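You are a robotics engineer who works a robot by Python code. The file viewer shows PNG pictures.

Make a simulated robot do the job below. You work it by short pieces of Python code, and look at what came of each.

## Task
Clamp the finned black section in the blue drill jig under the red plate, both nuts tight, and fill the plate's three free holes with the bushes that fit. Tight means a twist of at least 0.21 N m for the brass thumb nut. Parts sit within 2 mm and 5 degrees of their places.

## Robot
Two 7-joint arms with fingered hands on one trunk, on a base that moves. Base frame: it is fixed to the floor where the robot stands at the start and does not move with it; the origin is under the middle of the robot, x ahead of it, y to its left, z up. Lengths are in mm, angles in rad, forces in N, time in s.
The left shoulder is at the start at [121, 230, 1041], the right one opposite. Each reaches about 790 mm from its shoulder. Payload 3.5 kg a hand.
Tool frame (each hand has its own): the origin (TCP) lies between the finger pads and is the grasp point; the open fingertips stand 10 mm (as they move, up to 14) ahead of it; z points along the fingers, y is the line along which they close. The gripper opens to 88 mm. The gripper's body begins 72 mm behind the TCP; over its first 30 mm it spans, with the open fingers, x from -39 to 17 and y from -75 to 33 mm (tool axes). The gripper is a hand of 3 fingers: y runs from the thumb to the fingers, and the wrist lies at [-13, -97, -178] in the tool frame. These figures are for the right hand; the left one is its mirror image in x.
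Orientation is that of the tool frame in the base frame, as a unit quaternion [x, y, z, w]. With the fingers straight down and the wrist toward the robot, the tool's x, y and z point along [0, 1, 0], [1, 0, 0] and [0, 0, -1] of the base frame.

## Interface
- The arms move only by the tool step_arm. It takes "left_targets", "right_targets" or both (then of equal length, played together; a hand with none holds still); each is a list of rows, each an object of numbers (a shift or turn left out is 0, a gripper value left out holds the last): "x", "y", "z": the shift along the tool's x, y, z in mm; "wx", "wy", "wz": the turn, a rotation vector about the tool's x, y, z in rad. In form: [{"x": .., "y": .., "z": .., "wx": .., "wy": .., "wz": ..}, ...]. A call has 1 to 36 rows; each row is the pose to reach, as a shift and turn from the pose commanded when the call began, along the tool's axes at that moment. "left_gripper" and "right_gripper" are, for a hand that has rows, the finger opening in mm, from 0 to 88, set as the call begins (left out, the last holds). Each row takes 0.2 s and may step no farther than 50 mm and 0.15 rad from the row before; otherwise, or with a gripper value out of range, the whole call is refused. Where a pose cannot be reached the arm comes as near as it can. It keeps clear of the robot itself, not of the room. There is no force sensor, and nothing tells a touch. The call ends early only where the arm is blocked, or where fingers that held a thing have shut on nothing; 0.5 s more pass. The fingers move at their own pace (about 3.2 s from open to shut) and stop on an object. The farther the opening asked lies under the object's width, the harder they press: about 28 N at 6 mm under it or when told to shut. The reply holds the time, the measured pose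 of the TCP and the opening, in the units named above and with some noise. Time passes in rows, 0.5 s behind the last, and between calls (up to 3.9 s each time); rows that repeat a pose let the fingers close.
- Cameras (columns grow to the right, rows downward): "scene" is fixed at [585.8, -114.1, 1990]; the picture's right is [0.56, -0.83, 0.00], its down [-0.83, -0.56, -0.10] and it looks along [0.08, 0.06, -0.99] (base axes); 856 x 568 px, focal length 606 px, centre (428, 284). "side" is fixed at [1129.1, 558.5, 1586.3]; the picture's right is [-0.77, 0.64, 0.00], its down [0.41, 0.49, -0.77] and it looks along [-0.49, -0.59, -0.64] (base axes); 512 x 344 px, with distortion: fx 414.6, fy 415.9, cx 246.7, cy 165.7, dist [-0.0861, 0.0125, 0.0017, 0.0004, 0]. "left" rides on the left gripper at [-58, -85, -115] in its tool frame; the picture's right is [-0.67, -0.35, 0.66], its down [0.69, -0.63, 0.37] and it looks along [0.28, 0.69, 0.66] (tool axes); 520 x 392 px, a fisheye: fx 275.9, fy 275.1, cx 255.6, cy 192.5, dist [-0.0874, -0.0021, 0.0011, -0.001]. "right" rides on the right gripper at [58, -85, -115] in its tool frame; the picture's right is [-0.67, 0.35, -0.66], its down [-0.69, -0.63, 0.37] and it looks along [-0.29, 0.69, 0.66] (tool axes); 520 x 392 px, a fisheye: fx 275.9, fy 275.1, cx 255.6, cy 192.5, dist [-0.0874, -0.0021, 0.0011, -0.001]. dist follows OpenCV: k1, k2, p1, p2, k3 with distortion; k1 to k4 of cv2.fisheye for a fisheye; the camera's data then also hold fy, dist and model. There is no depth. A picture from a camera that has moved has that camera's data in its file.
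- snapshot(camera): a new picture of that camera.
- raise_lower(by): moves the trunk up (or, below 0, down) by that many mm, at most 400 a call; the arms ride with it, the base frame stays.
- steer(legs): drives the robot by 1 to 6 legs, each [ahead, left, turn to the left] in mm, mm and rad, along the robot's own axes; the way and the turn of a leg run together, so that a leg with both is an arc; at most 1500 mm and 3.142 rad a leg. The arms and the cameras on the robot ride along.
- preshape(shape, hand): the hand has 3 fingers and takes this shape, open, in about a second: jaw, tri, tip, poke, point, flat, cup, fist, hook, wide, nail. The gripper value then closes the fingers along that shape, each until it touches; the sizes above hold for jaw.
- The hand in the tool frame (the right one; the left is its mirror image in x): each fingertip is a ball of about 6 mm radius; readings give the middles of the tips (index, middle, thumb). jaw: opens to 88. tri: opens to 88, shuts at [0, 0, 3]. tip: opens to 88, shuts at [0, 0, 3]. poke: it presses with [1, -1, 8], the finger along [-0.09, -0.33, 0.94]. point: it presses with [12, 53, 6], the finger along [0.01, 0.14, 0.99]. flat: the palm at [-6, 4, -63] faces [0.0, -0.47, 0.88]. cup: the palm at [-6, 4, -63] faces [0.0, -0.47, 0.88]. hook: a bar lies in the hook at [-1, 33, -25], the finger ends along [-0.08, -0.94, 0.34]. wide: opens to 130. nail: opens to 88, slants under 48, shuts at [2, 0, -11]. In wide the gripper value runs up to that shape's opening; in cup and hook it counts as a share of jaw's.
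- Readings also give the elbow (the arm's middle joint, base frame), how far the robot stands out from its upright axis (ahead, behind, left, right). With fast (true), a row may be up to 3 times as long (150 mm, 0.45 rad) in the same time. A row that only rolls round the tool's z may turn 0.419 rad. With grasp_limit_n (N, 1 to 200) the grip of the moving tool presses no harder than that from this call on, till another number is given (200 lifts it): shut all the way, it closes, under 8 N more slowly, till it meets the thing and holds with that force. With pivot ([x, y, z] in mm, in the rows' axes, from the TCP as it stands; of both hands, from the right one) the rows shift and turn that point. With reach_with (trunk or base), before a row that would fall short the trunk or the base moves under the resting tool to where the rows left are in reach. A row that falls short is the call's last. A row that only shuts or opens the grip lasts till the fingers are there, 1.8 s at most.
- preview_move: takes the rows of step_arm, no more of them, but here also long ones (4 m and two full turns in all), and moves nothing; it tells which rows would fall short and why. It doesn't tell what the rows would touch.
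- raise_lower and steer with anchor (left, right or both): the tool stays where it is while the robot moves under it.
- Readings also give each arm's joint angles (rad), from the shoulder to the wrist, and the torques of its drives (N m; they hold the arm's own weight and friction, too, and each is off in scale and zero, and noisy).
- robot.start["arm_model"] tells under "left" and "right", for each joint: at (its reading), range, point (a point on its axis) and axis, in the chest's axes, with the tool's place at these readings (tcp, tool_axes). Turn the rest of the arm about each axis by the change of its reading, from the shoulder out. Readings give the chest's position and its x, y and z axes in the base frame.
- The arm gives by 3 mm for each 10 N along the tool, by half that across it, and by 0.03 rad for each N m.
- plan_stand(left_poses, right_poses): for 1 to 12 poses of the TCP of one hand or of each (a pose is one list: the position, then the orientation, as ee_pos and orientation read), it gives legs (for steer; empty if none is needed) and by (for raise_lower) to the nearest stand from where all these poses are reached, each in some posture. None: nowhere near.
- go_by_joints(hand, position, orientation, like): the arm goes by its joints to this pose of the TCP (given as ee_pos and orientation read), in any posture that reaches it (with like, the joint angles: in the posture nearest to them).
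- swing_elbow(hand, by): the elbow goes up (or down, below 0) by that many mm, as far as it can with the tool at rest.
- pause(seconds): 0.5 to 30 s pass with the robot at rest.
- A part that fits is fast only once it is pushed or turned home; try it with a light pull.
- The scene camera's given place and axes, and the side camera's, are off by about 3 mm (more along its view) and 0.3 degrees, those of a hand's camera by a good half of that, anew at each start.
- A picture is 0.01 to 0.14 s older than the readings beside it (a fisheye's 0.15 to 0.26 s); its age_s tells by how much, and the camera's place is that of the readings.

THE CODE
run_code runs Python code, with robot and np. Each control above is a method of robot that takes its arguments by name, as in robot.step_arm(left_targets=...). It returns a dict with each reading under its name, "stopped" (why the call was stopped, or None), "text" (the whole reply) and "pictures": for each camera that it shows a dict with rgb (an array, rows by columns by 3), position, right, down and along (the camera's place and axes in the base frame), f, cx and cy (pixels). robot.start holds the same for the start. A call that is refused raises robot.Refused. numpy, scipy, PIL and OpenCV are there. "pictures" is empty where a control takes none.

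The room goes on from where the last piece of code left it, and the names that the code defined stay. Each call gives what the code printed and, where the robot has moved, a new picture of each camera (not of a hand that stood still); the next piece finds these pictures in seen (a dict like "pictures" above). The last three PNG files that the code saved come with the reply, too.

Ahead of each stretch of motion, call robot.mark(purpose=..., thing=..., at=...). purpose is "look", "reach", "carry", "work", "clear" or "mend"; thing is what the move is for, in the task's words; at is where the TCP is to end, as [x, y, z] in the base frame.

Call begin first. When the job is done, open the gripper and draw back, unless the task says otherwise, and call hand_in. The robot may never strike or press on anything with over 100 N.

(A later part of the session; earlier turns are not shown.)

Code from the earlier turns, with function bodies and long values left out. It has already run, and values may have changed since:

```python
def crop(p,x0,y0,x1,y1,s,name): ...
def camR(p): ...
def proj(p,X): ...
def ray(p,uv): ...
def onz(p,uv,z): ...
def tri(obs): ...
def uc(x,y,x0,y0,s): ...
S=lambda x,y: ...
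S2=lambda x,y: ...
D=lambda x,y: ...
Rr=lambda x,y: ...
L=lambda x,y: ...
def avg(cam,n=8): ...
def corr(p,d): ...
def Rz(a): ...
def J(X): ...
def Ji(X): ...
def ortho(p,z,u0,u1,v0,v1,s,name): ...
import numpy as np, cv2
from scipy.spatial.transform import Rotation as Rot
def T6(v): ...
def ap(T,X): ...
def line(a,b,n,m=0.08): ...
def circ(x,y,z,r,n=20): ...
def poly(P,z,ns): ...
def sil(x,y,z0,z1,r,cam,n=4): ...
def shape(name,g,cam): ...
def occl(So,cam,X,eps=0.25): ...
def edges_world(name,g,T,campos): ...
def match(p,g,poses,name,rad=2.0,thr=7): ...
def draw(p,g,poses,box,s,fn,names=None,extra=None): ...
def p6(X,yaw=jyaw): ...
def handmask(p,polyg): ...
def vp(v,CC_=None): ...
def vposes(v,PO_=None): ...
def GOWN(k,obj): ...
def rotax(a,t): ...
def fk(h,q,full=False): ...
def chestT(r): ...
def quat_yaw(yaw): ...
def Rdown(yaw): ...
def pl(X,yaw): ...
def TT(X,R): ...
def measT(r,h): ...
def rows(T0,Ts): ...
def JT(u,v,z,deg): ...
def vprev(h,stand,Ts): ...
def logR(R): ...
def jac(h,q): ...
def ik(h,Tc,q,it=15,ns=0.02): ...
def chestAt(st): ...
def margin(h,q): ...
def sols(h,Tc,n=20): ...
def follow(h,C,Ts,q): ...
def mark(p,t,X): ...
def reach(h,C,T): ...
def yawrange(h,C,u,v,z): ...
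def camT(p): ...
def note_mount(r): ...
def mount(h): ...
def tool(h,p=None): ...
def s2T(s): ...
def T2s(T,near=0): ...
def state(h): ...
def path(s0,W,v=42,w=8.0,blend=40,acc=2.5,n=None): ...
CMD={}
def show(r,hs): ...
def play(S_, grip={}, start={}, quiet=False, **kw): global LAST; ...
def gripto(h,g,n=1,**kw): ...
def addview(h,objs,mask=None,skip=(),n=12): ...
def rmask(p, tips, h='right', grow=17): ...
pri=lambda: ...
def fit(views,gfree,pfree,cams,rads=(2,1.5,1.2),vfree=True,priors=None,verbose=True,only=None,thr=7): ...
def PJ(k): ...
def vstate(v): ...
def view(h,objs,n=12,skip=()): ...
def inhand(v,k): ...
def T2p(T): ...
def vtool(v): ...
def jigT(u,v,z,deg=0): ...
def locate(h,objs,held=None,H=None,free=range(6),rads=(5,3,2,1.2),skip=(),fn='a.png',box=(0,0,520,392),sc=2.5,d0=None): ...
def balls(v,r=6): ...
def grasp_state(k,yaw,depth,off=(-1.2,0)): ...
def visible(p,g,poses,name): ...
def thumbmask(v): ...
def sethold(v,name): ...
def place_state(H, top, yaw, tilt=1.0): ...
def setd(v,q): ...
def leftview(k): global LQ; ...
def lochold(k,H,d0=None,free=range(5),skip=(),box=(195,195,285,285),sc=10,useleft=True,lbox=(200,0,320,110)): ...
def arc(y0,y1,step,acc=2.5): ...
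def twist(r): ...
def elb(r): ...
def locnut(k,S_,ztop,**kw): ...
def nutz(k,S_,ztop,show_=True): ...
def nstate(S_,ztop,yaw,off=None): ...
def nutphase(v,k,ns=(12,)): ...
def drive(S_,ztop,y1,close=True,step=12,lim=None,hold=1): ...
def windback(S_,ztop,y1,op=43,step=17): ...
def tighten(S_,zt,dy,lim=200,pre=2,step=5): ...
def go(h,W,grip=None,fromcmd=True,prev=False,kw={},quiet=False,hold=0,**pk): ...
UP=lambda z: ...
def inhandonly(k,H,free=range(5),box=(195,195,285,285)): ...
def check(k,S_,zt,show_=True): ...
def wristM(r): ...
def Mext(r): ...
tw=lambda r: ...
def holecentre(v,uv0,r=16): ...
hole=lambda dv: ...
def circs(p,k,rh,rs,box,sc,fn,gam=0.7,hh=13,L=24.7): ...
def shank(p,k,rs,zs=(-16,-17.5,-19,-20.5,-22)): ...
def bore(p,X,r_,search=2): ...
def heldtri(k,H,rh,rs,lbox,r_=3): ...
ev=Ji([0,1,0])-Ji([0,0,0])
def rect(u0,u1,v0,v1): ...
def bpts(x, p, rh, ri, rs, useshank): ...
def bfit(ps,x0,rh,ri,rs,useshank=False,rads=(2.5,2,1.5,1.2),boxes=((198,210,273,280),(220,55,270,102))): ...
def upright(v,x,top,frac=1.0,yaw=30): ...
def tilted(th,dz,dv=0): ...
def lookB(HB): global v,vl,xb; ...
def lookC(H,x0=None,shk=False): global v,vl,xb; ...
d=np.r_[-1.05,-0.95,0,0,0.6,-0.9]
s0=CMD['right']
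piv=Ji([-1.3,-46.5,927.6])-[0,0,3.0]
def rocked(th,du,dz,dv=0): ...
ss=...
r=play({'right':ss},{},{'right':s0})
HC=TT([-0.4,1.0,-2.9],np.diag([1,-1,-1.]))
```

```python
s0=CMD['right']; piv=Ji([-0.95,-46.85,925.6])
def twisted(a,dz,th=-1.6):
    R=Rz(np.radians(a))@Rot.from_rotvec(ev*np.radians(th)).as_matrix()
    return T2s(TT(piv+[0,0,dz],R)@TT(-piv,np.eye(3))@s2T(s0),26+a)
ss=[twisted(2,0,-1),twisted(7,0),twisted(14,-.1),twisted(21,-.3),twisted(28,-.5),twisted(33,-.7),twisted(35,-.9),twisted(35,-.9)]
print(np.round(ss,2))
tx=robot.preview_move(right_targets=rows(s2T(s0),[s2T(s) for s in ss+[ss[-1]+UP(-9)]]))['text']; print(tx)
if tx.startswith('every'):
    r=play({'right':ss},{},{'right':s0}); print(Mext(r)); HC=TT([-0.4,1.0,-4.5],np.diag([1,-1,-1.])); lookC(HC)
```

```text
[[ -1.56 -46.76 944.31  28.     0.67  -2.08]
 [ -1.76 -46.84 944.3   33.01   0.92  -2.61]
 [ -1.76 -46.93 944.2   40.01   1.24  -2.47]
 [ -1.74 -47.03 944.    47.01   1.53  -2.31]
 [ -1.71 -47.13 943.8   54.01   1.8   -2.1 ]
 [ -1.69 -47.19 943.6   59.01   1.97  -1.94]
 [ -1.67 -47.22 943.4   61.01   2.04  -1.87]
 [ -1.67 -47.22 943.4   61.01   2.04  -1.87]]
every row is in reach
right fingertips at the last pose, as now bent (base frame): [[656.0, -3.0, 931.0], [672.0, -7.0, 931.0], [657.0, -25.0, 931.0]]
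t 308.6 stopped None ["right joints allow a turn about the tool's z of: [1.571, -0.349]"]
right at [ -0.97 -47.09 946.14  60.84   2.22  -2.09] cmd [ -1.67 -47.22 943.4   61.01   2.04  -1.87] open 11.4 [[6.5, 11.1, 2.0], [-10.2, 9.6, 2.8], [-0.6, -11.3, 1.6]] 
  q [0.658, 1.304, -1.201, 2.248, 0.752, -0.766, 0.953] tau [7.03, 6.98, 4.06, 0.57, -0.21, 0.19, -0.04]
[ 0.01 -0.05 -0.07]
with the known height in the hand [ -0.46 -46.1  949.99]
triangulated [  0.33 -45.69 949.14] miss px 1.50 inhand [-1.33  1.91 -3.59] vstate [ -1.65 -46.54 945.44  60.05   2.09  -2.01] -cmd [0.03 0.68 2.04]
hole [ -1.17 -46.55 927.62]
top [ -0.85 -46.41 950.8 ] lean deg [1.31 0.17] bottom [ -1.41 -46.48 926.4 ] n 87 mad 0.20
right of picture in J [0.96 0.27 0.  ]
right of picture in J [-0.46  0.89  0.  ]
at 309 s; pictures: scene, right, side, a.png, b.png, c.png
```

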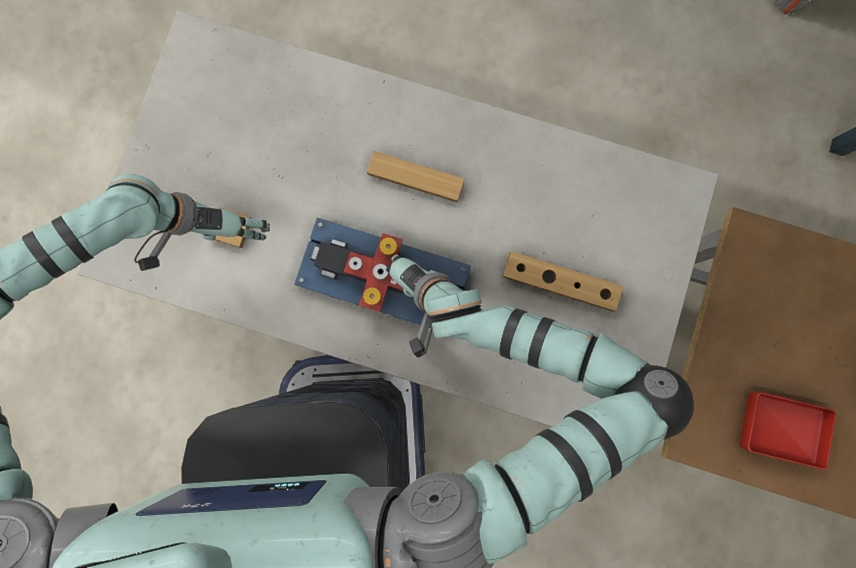

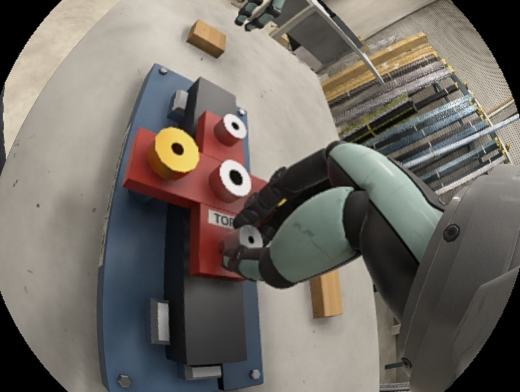

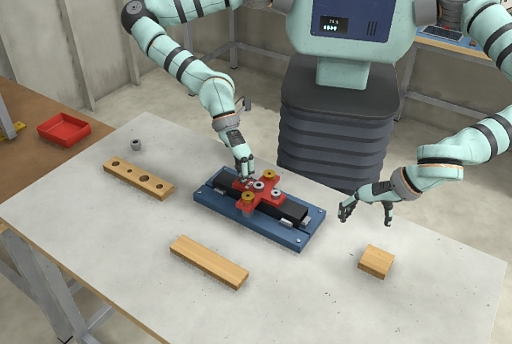

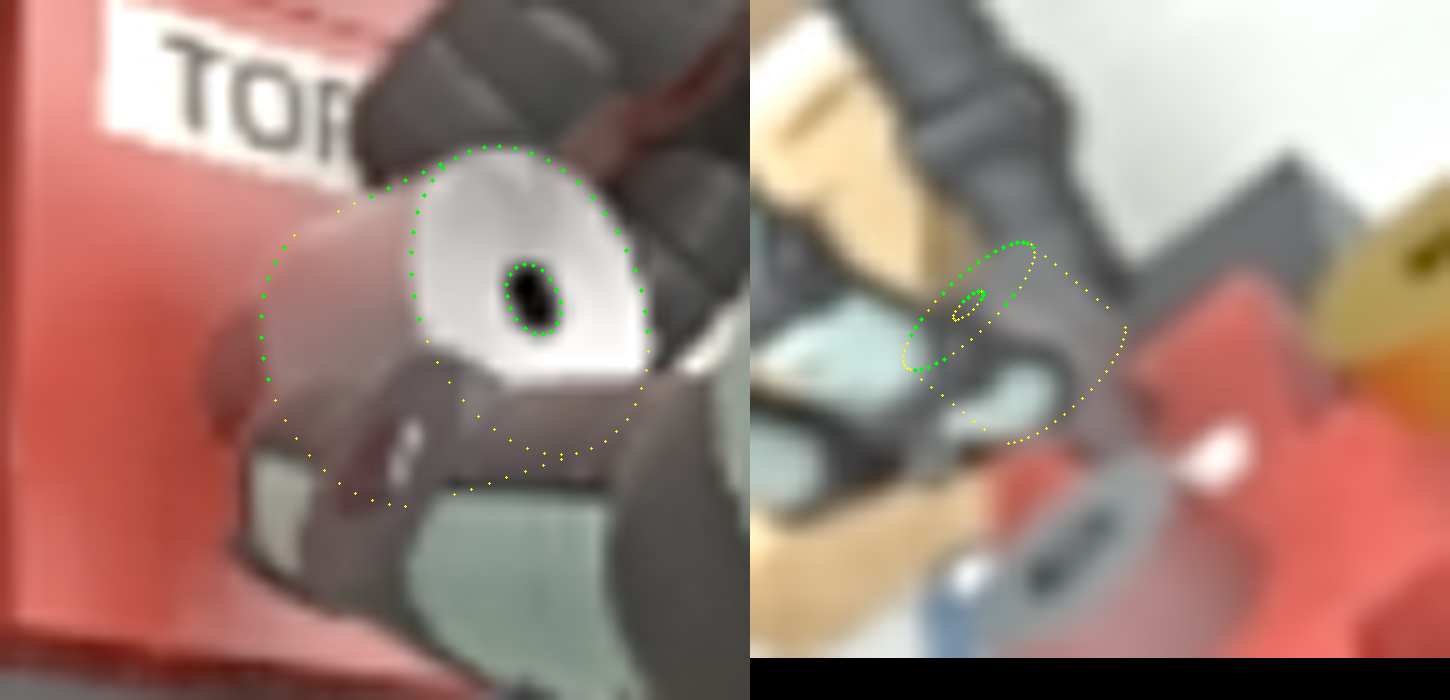

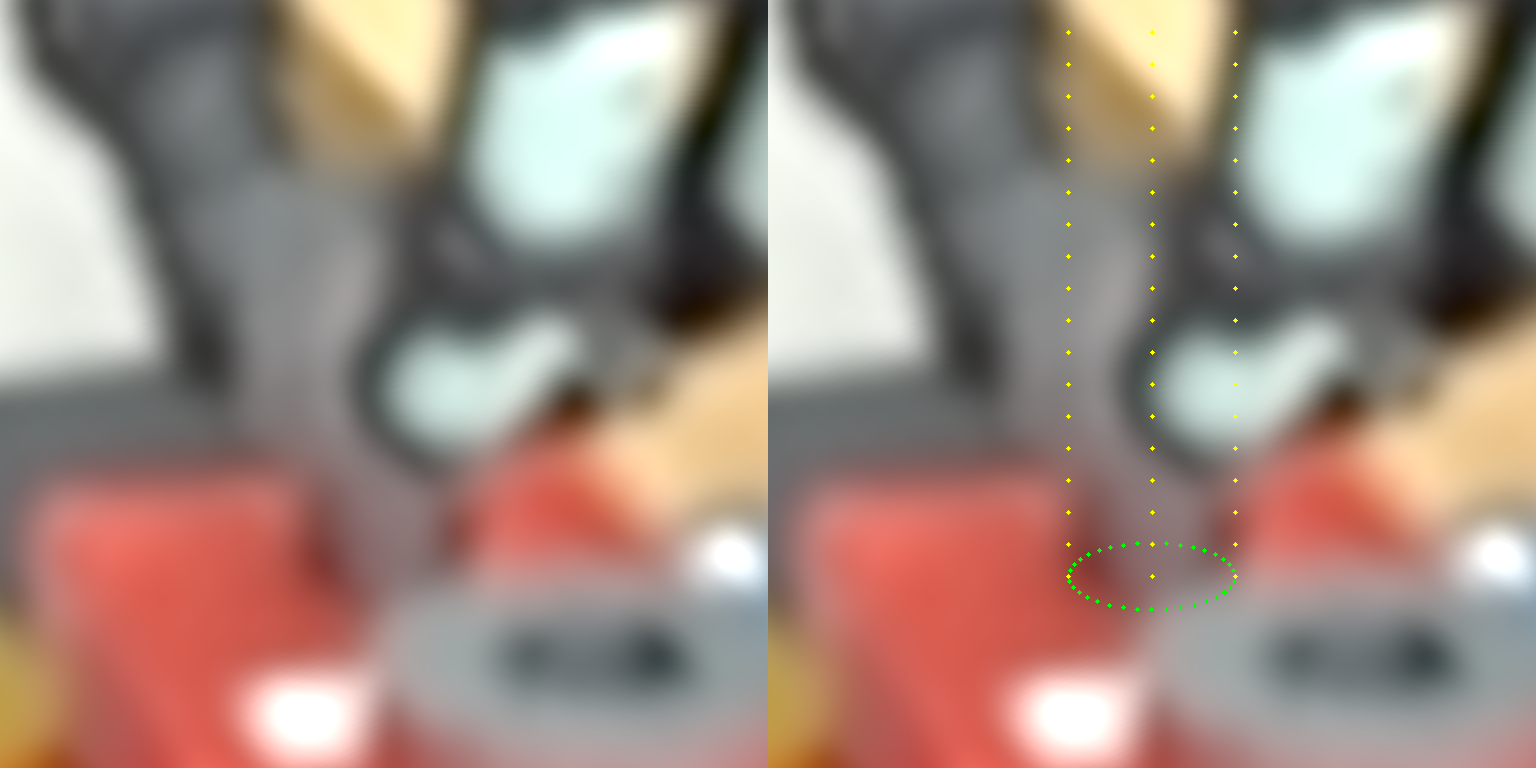

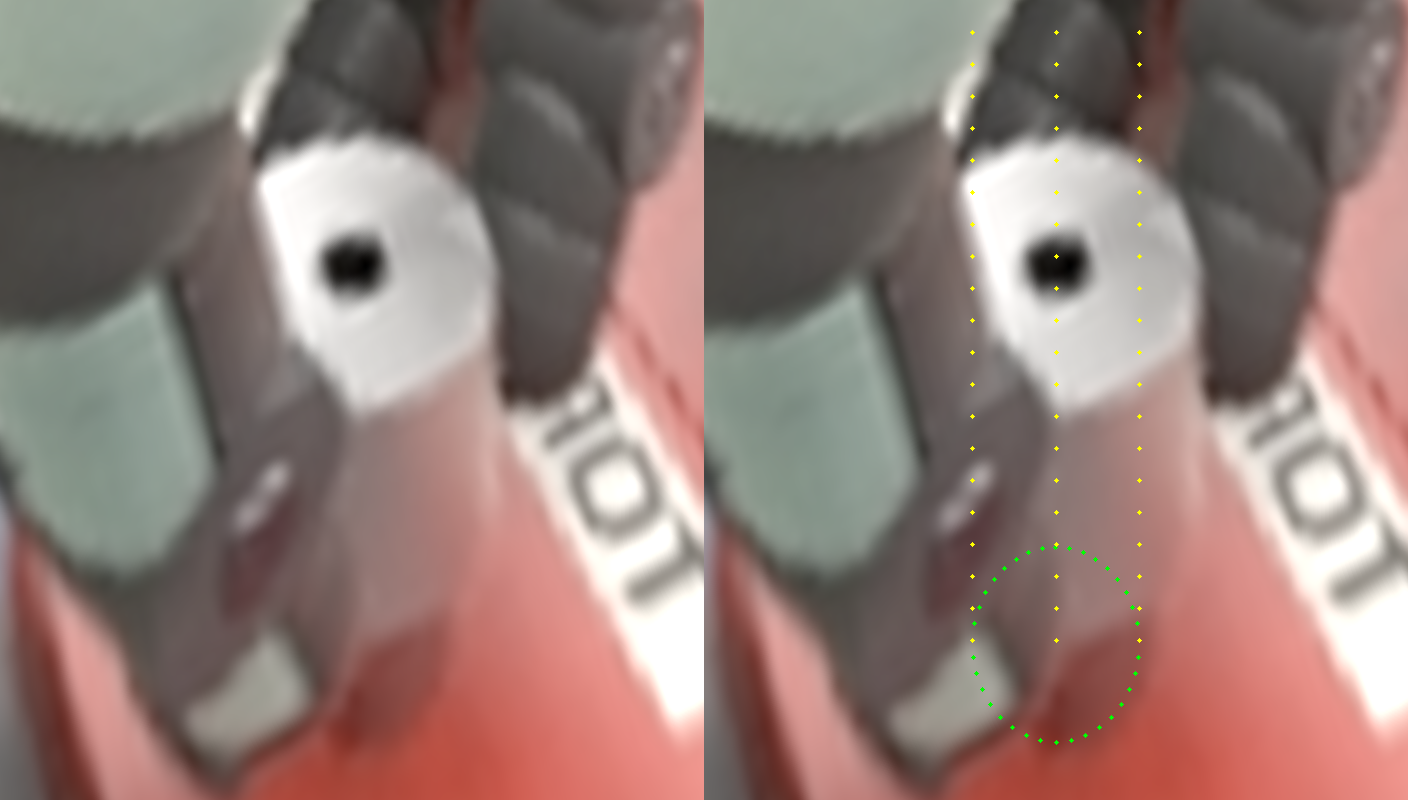

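```python
s0=CMD['right']; piv=Ji([-1.3,-47.1,925.6])
def rock(ang,th,push,dz):
    dj=np.array([np.cos(np.radians(ang)),np.sin(np.radians(ang)),0]); db=Ji(dj)-Ji([0,0,0])
    R=Rot.from_rotvec(np.cross([0,0,1],db)*np.radians(th)).as_matrix()
    return T2s(TT(piv+[0,0,dz]+push*db,R)@TT(-piv,np.eye(3))@s2T(s0),s0[3])
ss=[rock(55,*a) for a in ((1.5,-0.3,0.3),(4,-0.2,0.2),(5.5,1.0,0),(5.2,2.2,-0.2),(3.5,2.4,-0.4),(1.5,2.0,-0.6),(0,1.2,-0.9),(-0.8,0.4,-1.2),(-0.8,0.2,-1.2))]
print(np.round(ss,2))
r=play({'right':ss},{'right':0},{'right':s0},grasp_limit_n=15); print(Mext(r)); HC=TT([-0.6,1.0,-5.0],np.diag([1,-1,-1.])); lookC(HC)
```

```text
[[ -1.58 -47.08 943.71  61.01   0.81  -1.01]
 [ -1.08 -46.36 943.58  61.02  -1.24   0.43]
 [ -0.12 -45.   943.35  61.02  -2.47   1.29]
 [  0.51 -44.09 943.16  61.02  -2.22   1.12]
 [  0.33 -44.36 942.99  61.02  -0.83   0.14]
 [ -0.26 -45.2  942.81  61.01   0.81  -1.01]
 [ -0.99 -46.24 942.5   61.01   2.04  -1.87]
 [ -1.59 -47.09 942.2   61.     2.7   -2.33]
 [ -1.7  -47.26 942.2   61.     2.7   -2.33]]
t 310.7 stopped None ["right joints allow a turn about the tool's z of: [2.094, -0.349]"]
right at [ -2.4  -46.75 943.78  60.96   2.84  -2.31] cmd [ -1.7  -47.26 942.2   61.     2.7   -2.33] open 10.1 [[3.9, 10.5, 3.4], [-10.2, 9.6, 2.8], [-0.4, -10.2, 2.4]] 
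  q [0.67, 1.316, -1.225, 2.253, 0.712, -0.74, 0.979] tau [4.84, 6.16, 2.76, 1.09, 0.01, -0.09, 0.03]
[ 0.51 -0.09  0.04]
with the known height in the hand [  0.62 -45.78 950.24]
triangulated [  2.   -45.04 948.79] miss px 0.63 inhand [-2.29  2.97 -3.41] vstate [ -1.31 -46.35 945.19  60.89   2.77  -2.29] -cmd [0.39 0.91 2.99]
hole [ -1.17 -46.55 927.62]
top [  0.51 -45.9  950.49] lean deg [3.91 0.83] bottom [ -1.15 -46.25 926.15] n 90 mad 0.20
right of picture in J [0.96 0.27 0.  ]
right of picture in J [-0.48  0.88  0.  ]
at 311 s; pictures: scene, side, a.png, b.png, c.png
```

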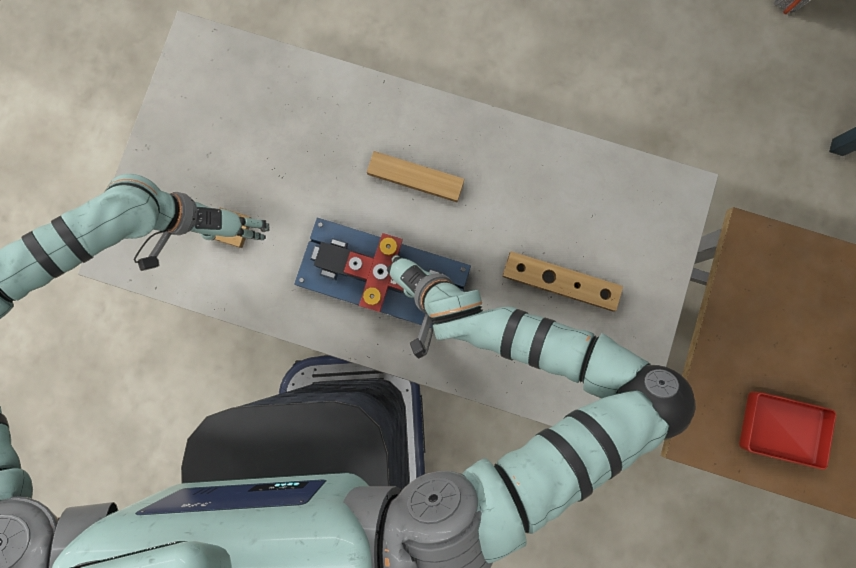

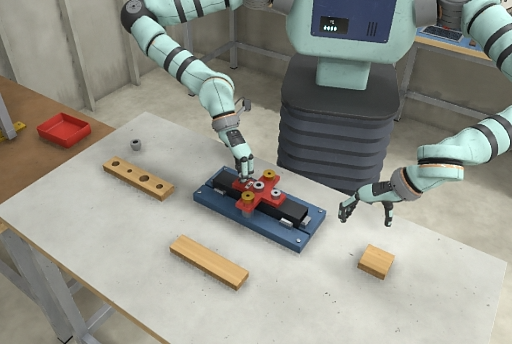

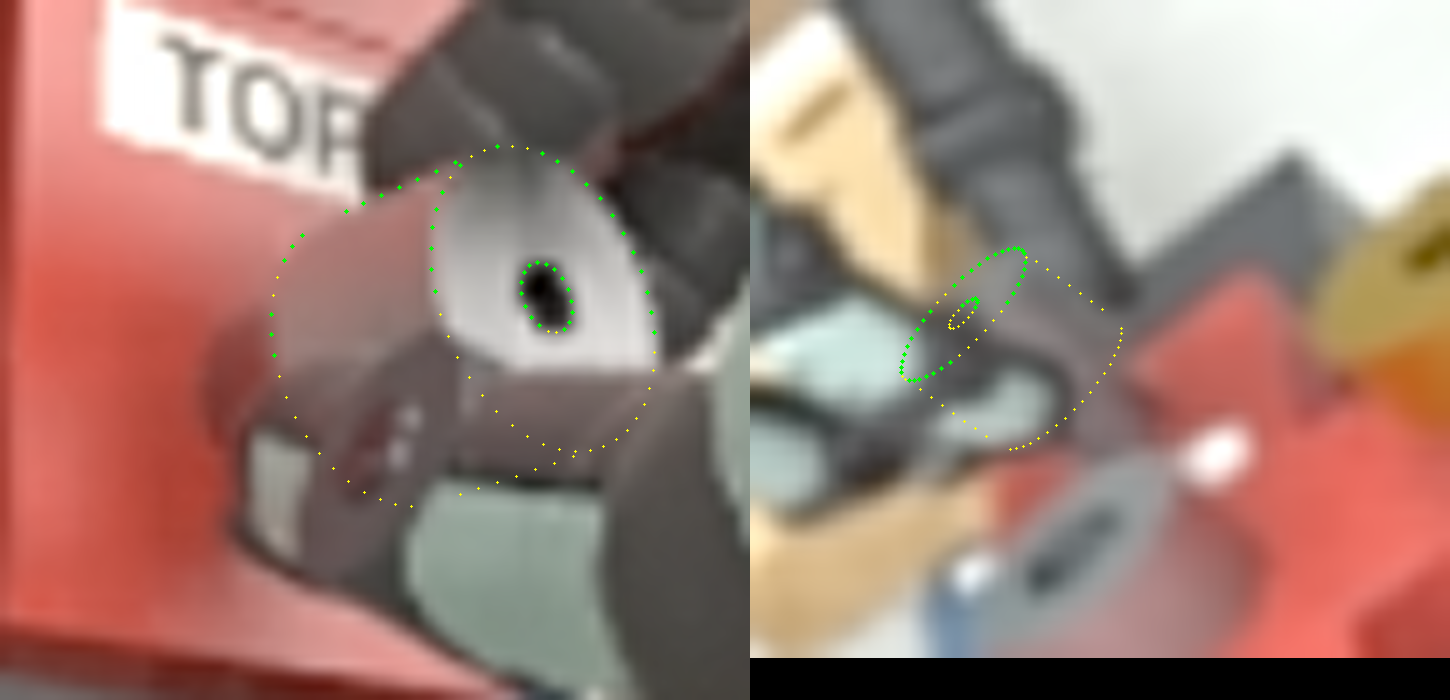

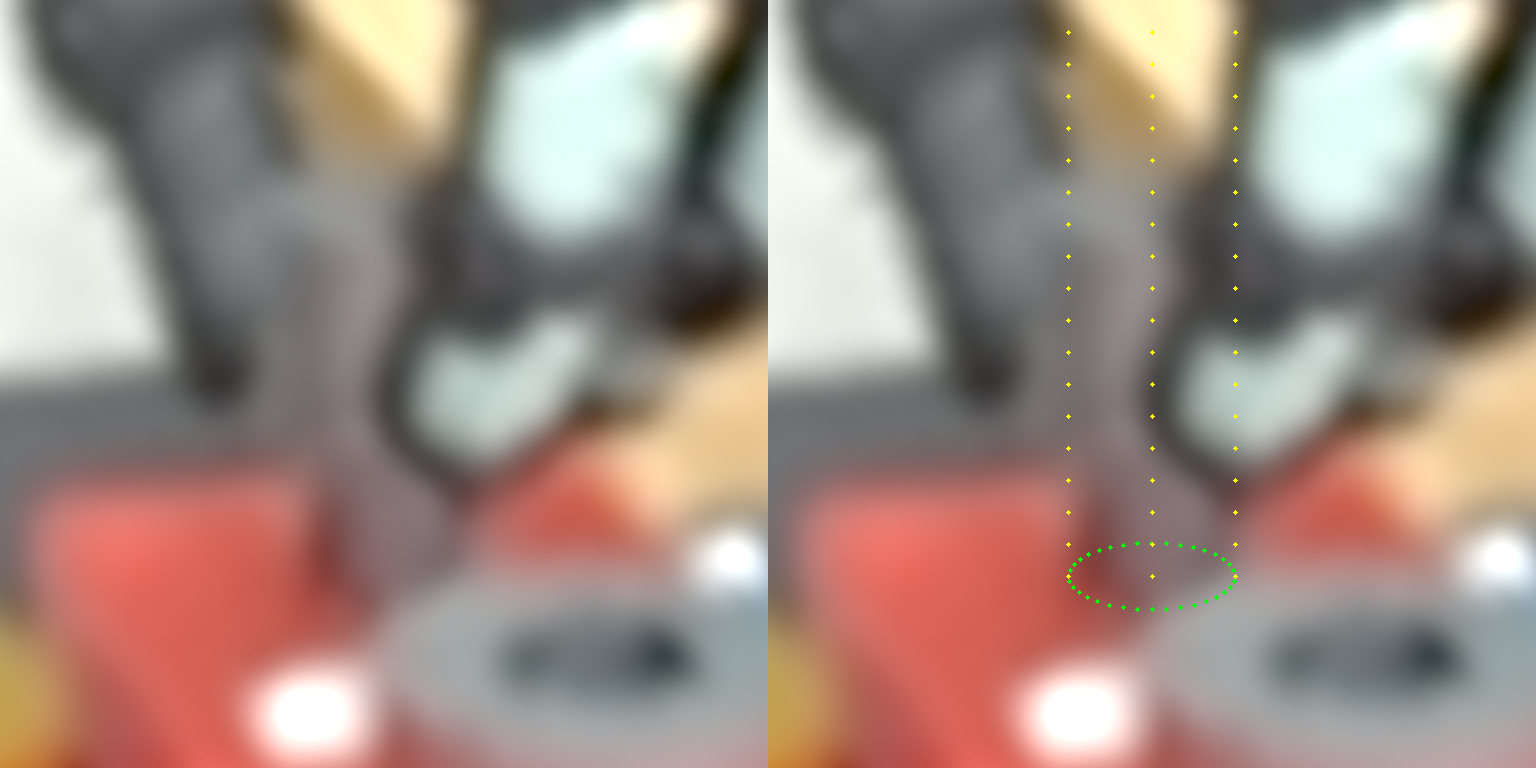

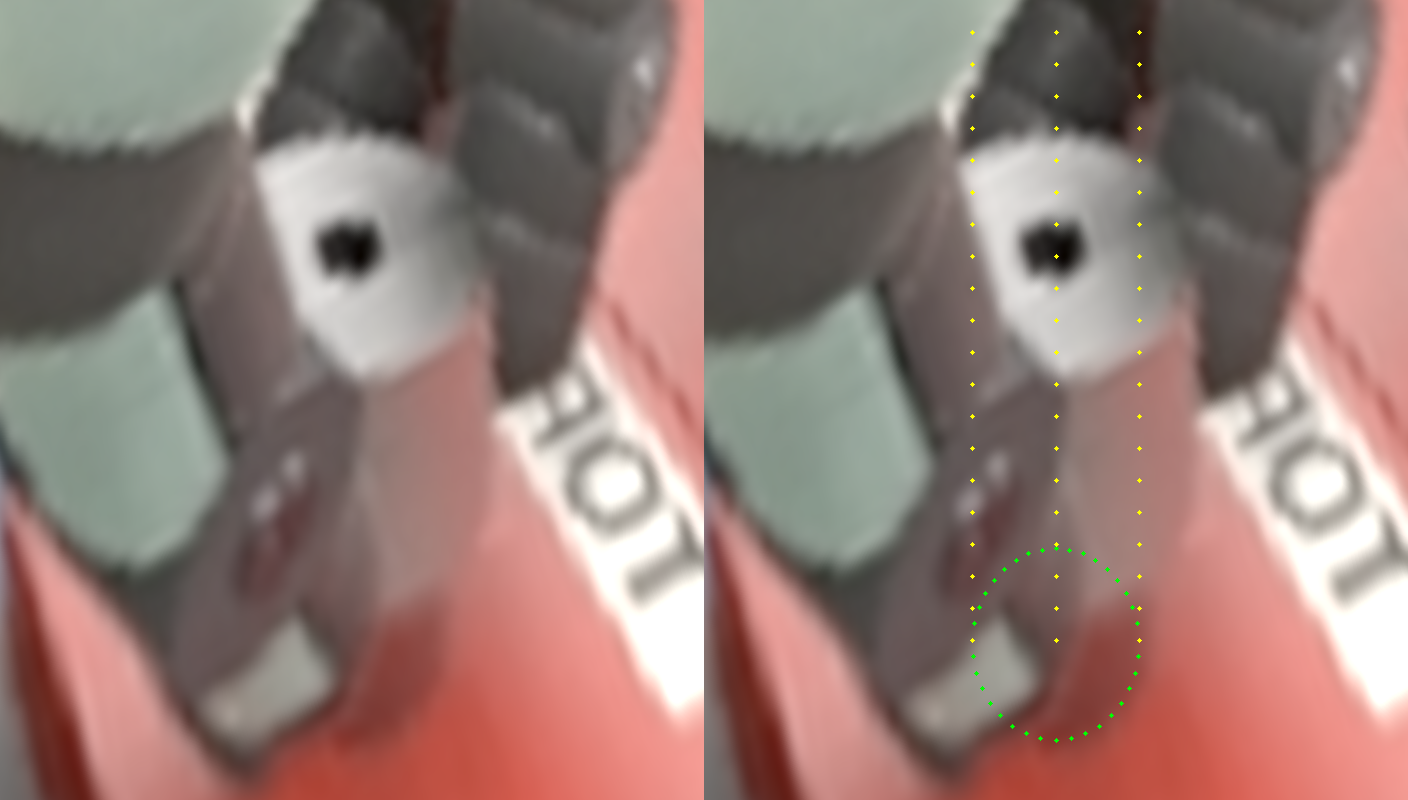

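```python
s0=CMD['right']; piv=Ji([-1.5,-47.2,924.6])
mark('mend','bush for the right hole',Ji(s0[:3]+[0,0,-4]))
ss=[rock(12,*a)+[0,.35,0,0,0,0] for a in ((0,0.8,1.4),(0.5,1.5,2.3),(0.6,1.7,2.8),(0.5,1.7,2.8),(0,1.6,1.6),(-1.2,1.4,0.3),(-2.6,0.9,-0.4),(-3.4,0.5,-0.7),(-3.4,0.4,-0.7))]
print(np.round(ss,2))
r=play({'right':ss},{},{'right':s0}); print(Mext(r)); HC=TT([-1.2,1.3,-5.2],np.diag([1,-1,-1.])); lookC(HC)
```

```text
[[ -0.92 -46.74 943.6   61.     2.7   -2.33]
 [ -0.08 -46.56 944.5   60.99   2.59  -1.84]
 [  0.14 -46.52 945.    60.99   2.57  -1.74]
 [  0.11 -46.52 945.    60.99   2.59  -1.84]
 [ -0.14 -46.58 943.8   61.     2.7   -2.33]
 [ -0.69 -46.69 942.49  61.03   2.95  -3.5 ]
 [ -1.6  -46.89 941.77  61.05   3.24  -4.87]
 [ -2.23 -47.02 941.46  61.07   3.41  -5.65]
 [ -2.33 -47.04 941.46  61.07   3.41  -5.65]]
t 312.5 stopped None ["right joints allow a turn about the tool's z of: [2.094, -0.524]"]
right at [ -1.9  -47.65 944.41  61.12   3.41  -5.49] cmd [ -2.33 -47.04 941.46  61.07   3.41  -5.65] open 11.2 [[6.0, 10.1, 1.7], [-9.3, 8.5, 3.0], [-0.1, -10.5, 2.6]] 
  q [0.613, 1.306, -1.189, 2.272, 0.607, -0.763, 1.019] tau [5.04, 6.15, 2.98, 1.15, -0.06, -0.02, 0.05]
[ 0.33 -0.1   0.08]
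with the known height in the hand [  0.34 -46.02 950.13]
triangulated [ -0.51 -46.46 950.93] miss px 1.18 inhand [-1.36  1.03 -6.02] vstate [ -1.66 -46.35 944.78  60.92   3.35  -5.06] -cmd [0.67 0.69 3.33]
hole [ -1.17 -46.55 927.62]
top [  0.09 -46.27 950.47] lean deg [ 2.58 -0.56] bottom [ -1.01 -46.03 926.1 ] n 89 mad 0.20
right of picture in J [0.96 0.27 0.  ]
right of picture in J [-0.46  0.89  0.  ]
at 313 s; pictures: scene, side, a.png, b.png, c.png
```

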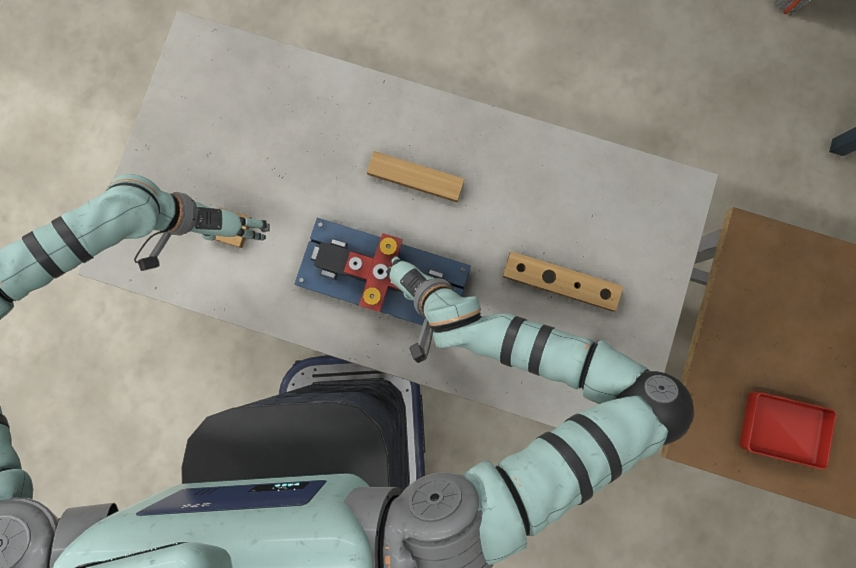

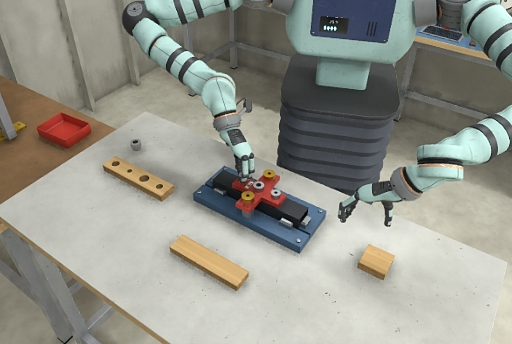

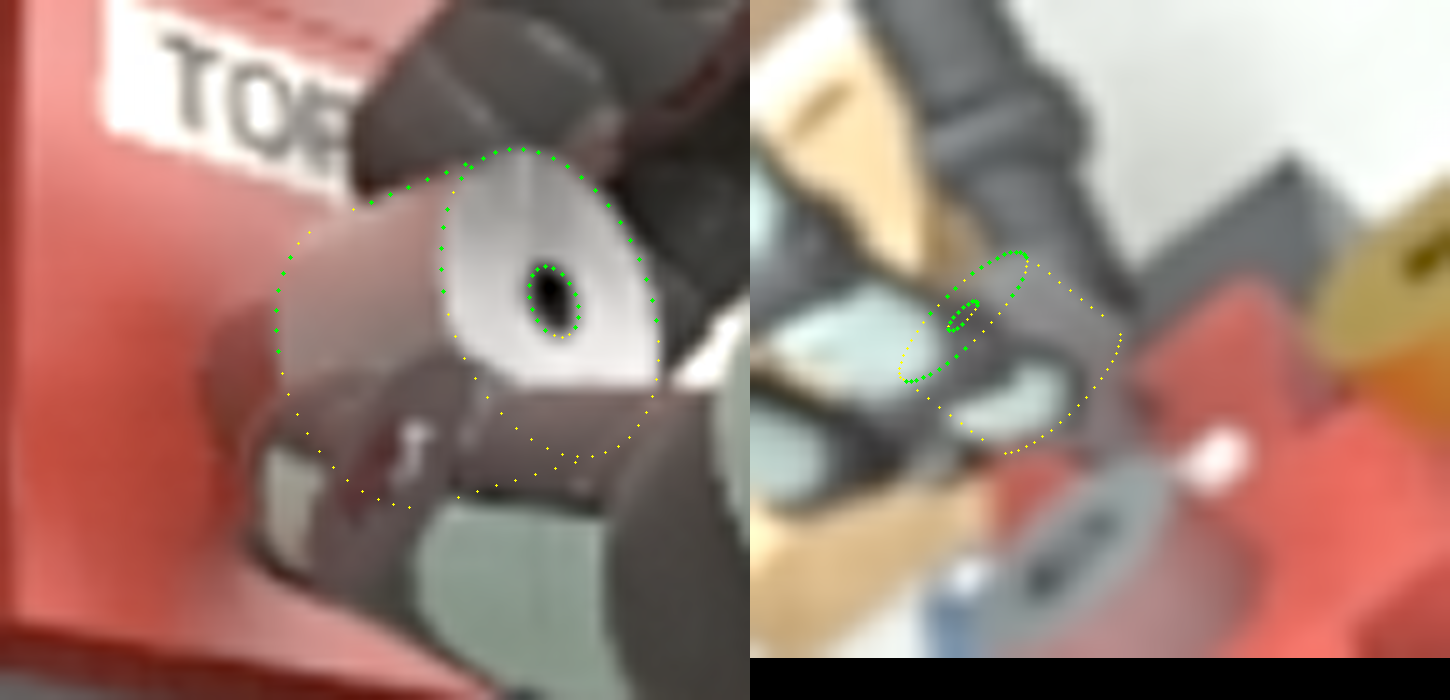

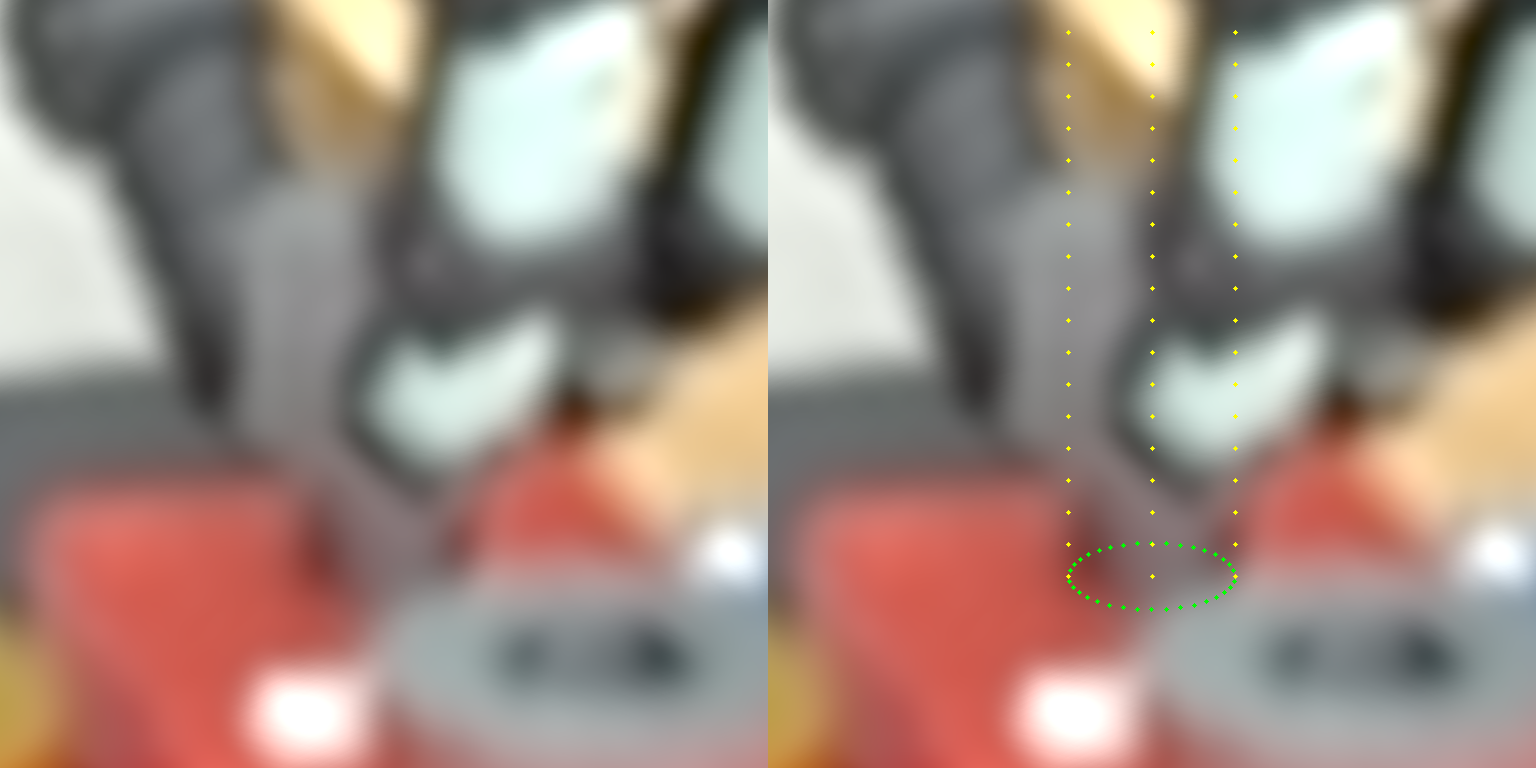

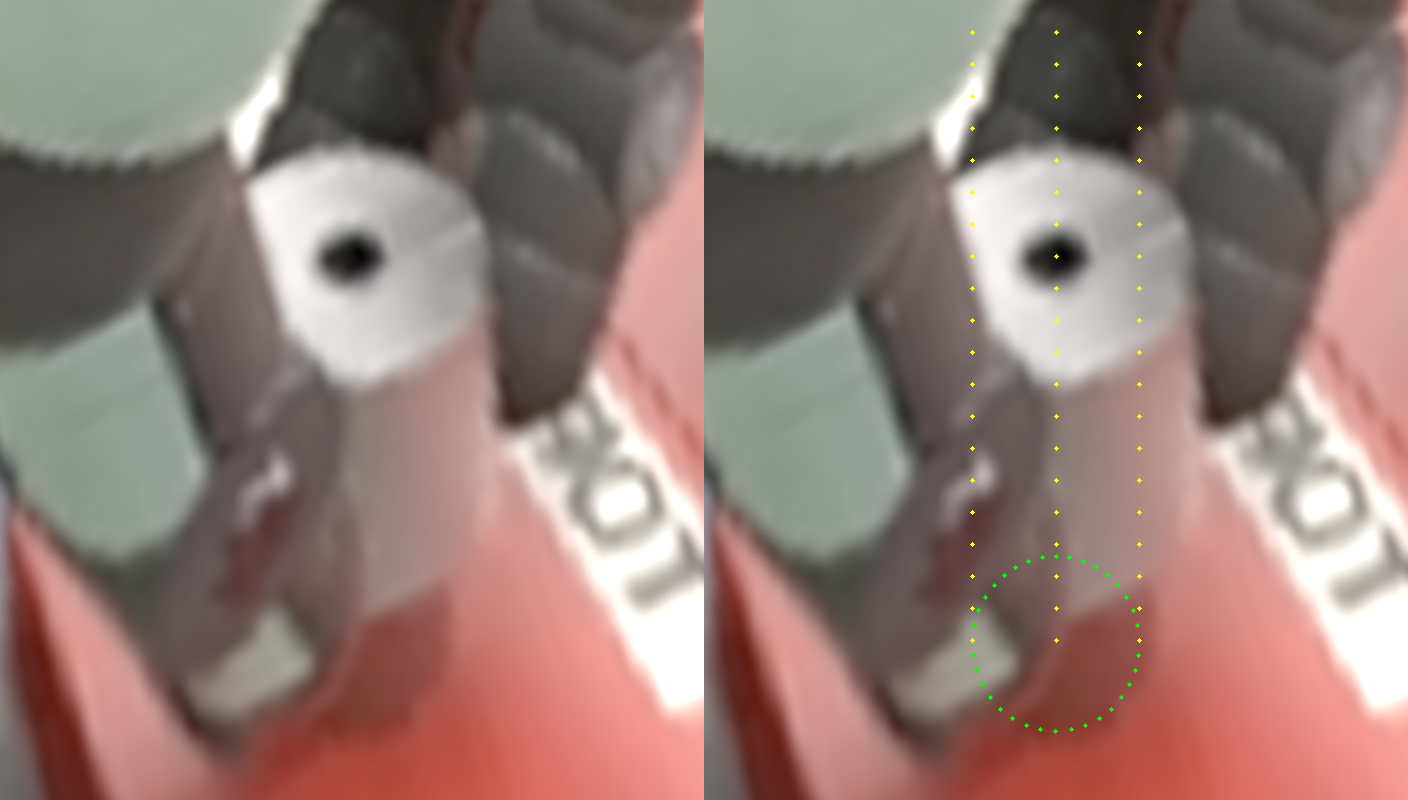

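```python
s0=CMD['right']; piv=Ji([-2.2,-46.9,924.3])
ss=[rock(0,*a)+[0,.2,0,0,0,0] for a in ((1.2,0.6,1.8),(3.2,1.0,2.9),(4.8,1.6,3.2),(5.2,2.1,3.2),(5.2,2.1,3.2))]
print(np.round(ss,2))
r=play({'right':ss},{},{'right':s0}); print(Mext(r)); HC=TT([-1.3,1.5,-5.5],np.diag([1,-1,-1.])); lookC(HC,[2.5,-46.4,950.4,0.13,0])
```

```text
[[ -1.37 -46.84 943.25  61.03   3.4   -4.45]
 [ -0.37 -46.84 944.34  60.97   3.4   -2.45]
 [  0.71 -46.84 944.61  60.92   3.4   -0.86]
 [  1.32 -46.84 944.6   60.91   3.4   -0.46]
 [  1.32 -46.84 944.6   60.91   3.4   -0.46]]
t 313.7 stopped None ["right joints allow a turn about the tool's z of: [1.571, -0.349]"]
right at [  0.91 -46.78 946.65  60.99   3.37  -0.3 ] cmd [  1.32 -46.84 944.6   60.91   3.4   -0.46] open 11.1 [[6.0, 10.1, 1.7], [-9.3, 8.5, 3.0], [-0.1, -10.5, 2.6]] 
  q [0.7, 1.325, -1.243, 2.231, 0.777, -0.698, 0.937] tau [7.59, 7.53, 4.64, 0.5, -0.36, 0.06, -0.05]
[-0.09 -0.27  0.08]
with the known height in the hand [  1.85 -46.47 951.34]
triangulated [  2.62 -46.04 950.49] miss px 0.49 inhand [-1.83  1.72 -4.64] vstate [  0.25 -46.37 945.78  60.85   3.51  -0.75] -cmd [-1.08  0.48  1.19]
hole [ -1.17 -46.55 927.62]
top [  1.98 -46.49 951.3 ] lean deg [ 7.99 -0.34] bottom [ -1.39 -46.35 927.13] n 89 mad 0.22
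right of picture in J [0.96 0.27 0.  ]
right of picture in J [-0.5   0.86  0.  ]
at 314 s; pictures: scene, right, side, a.png, b.png, c.png
```

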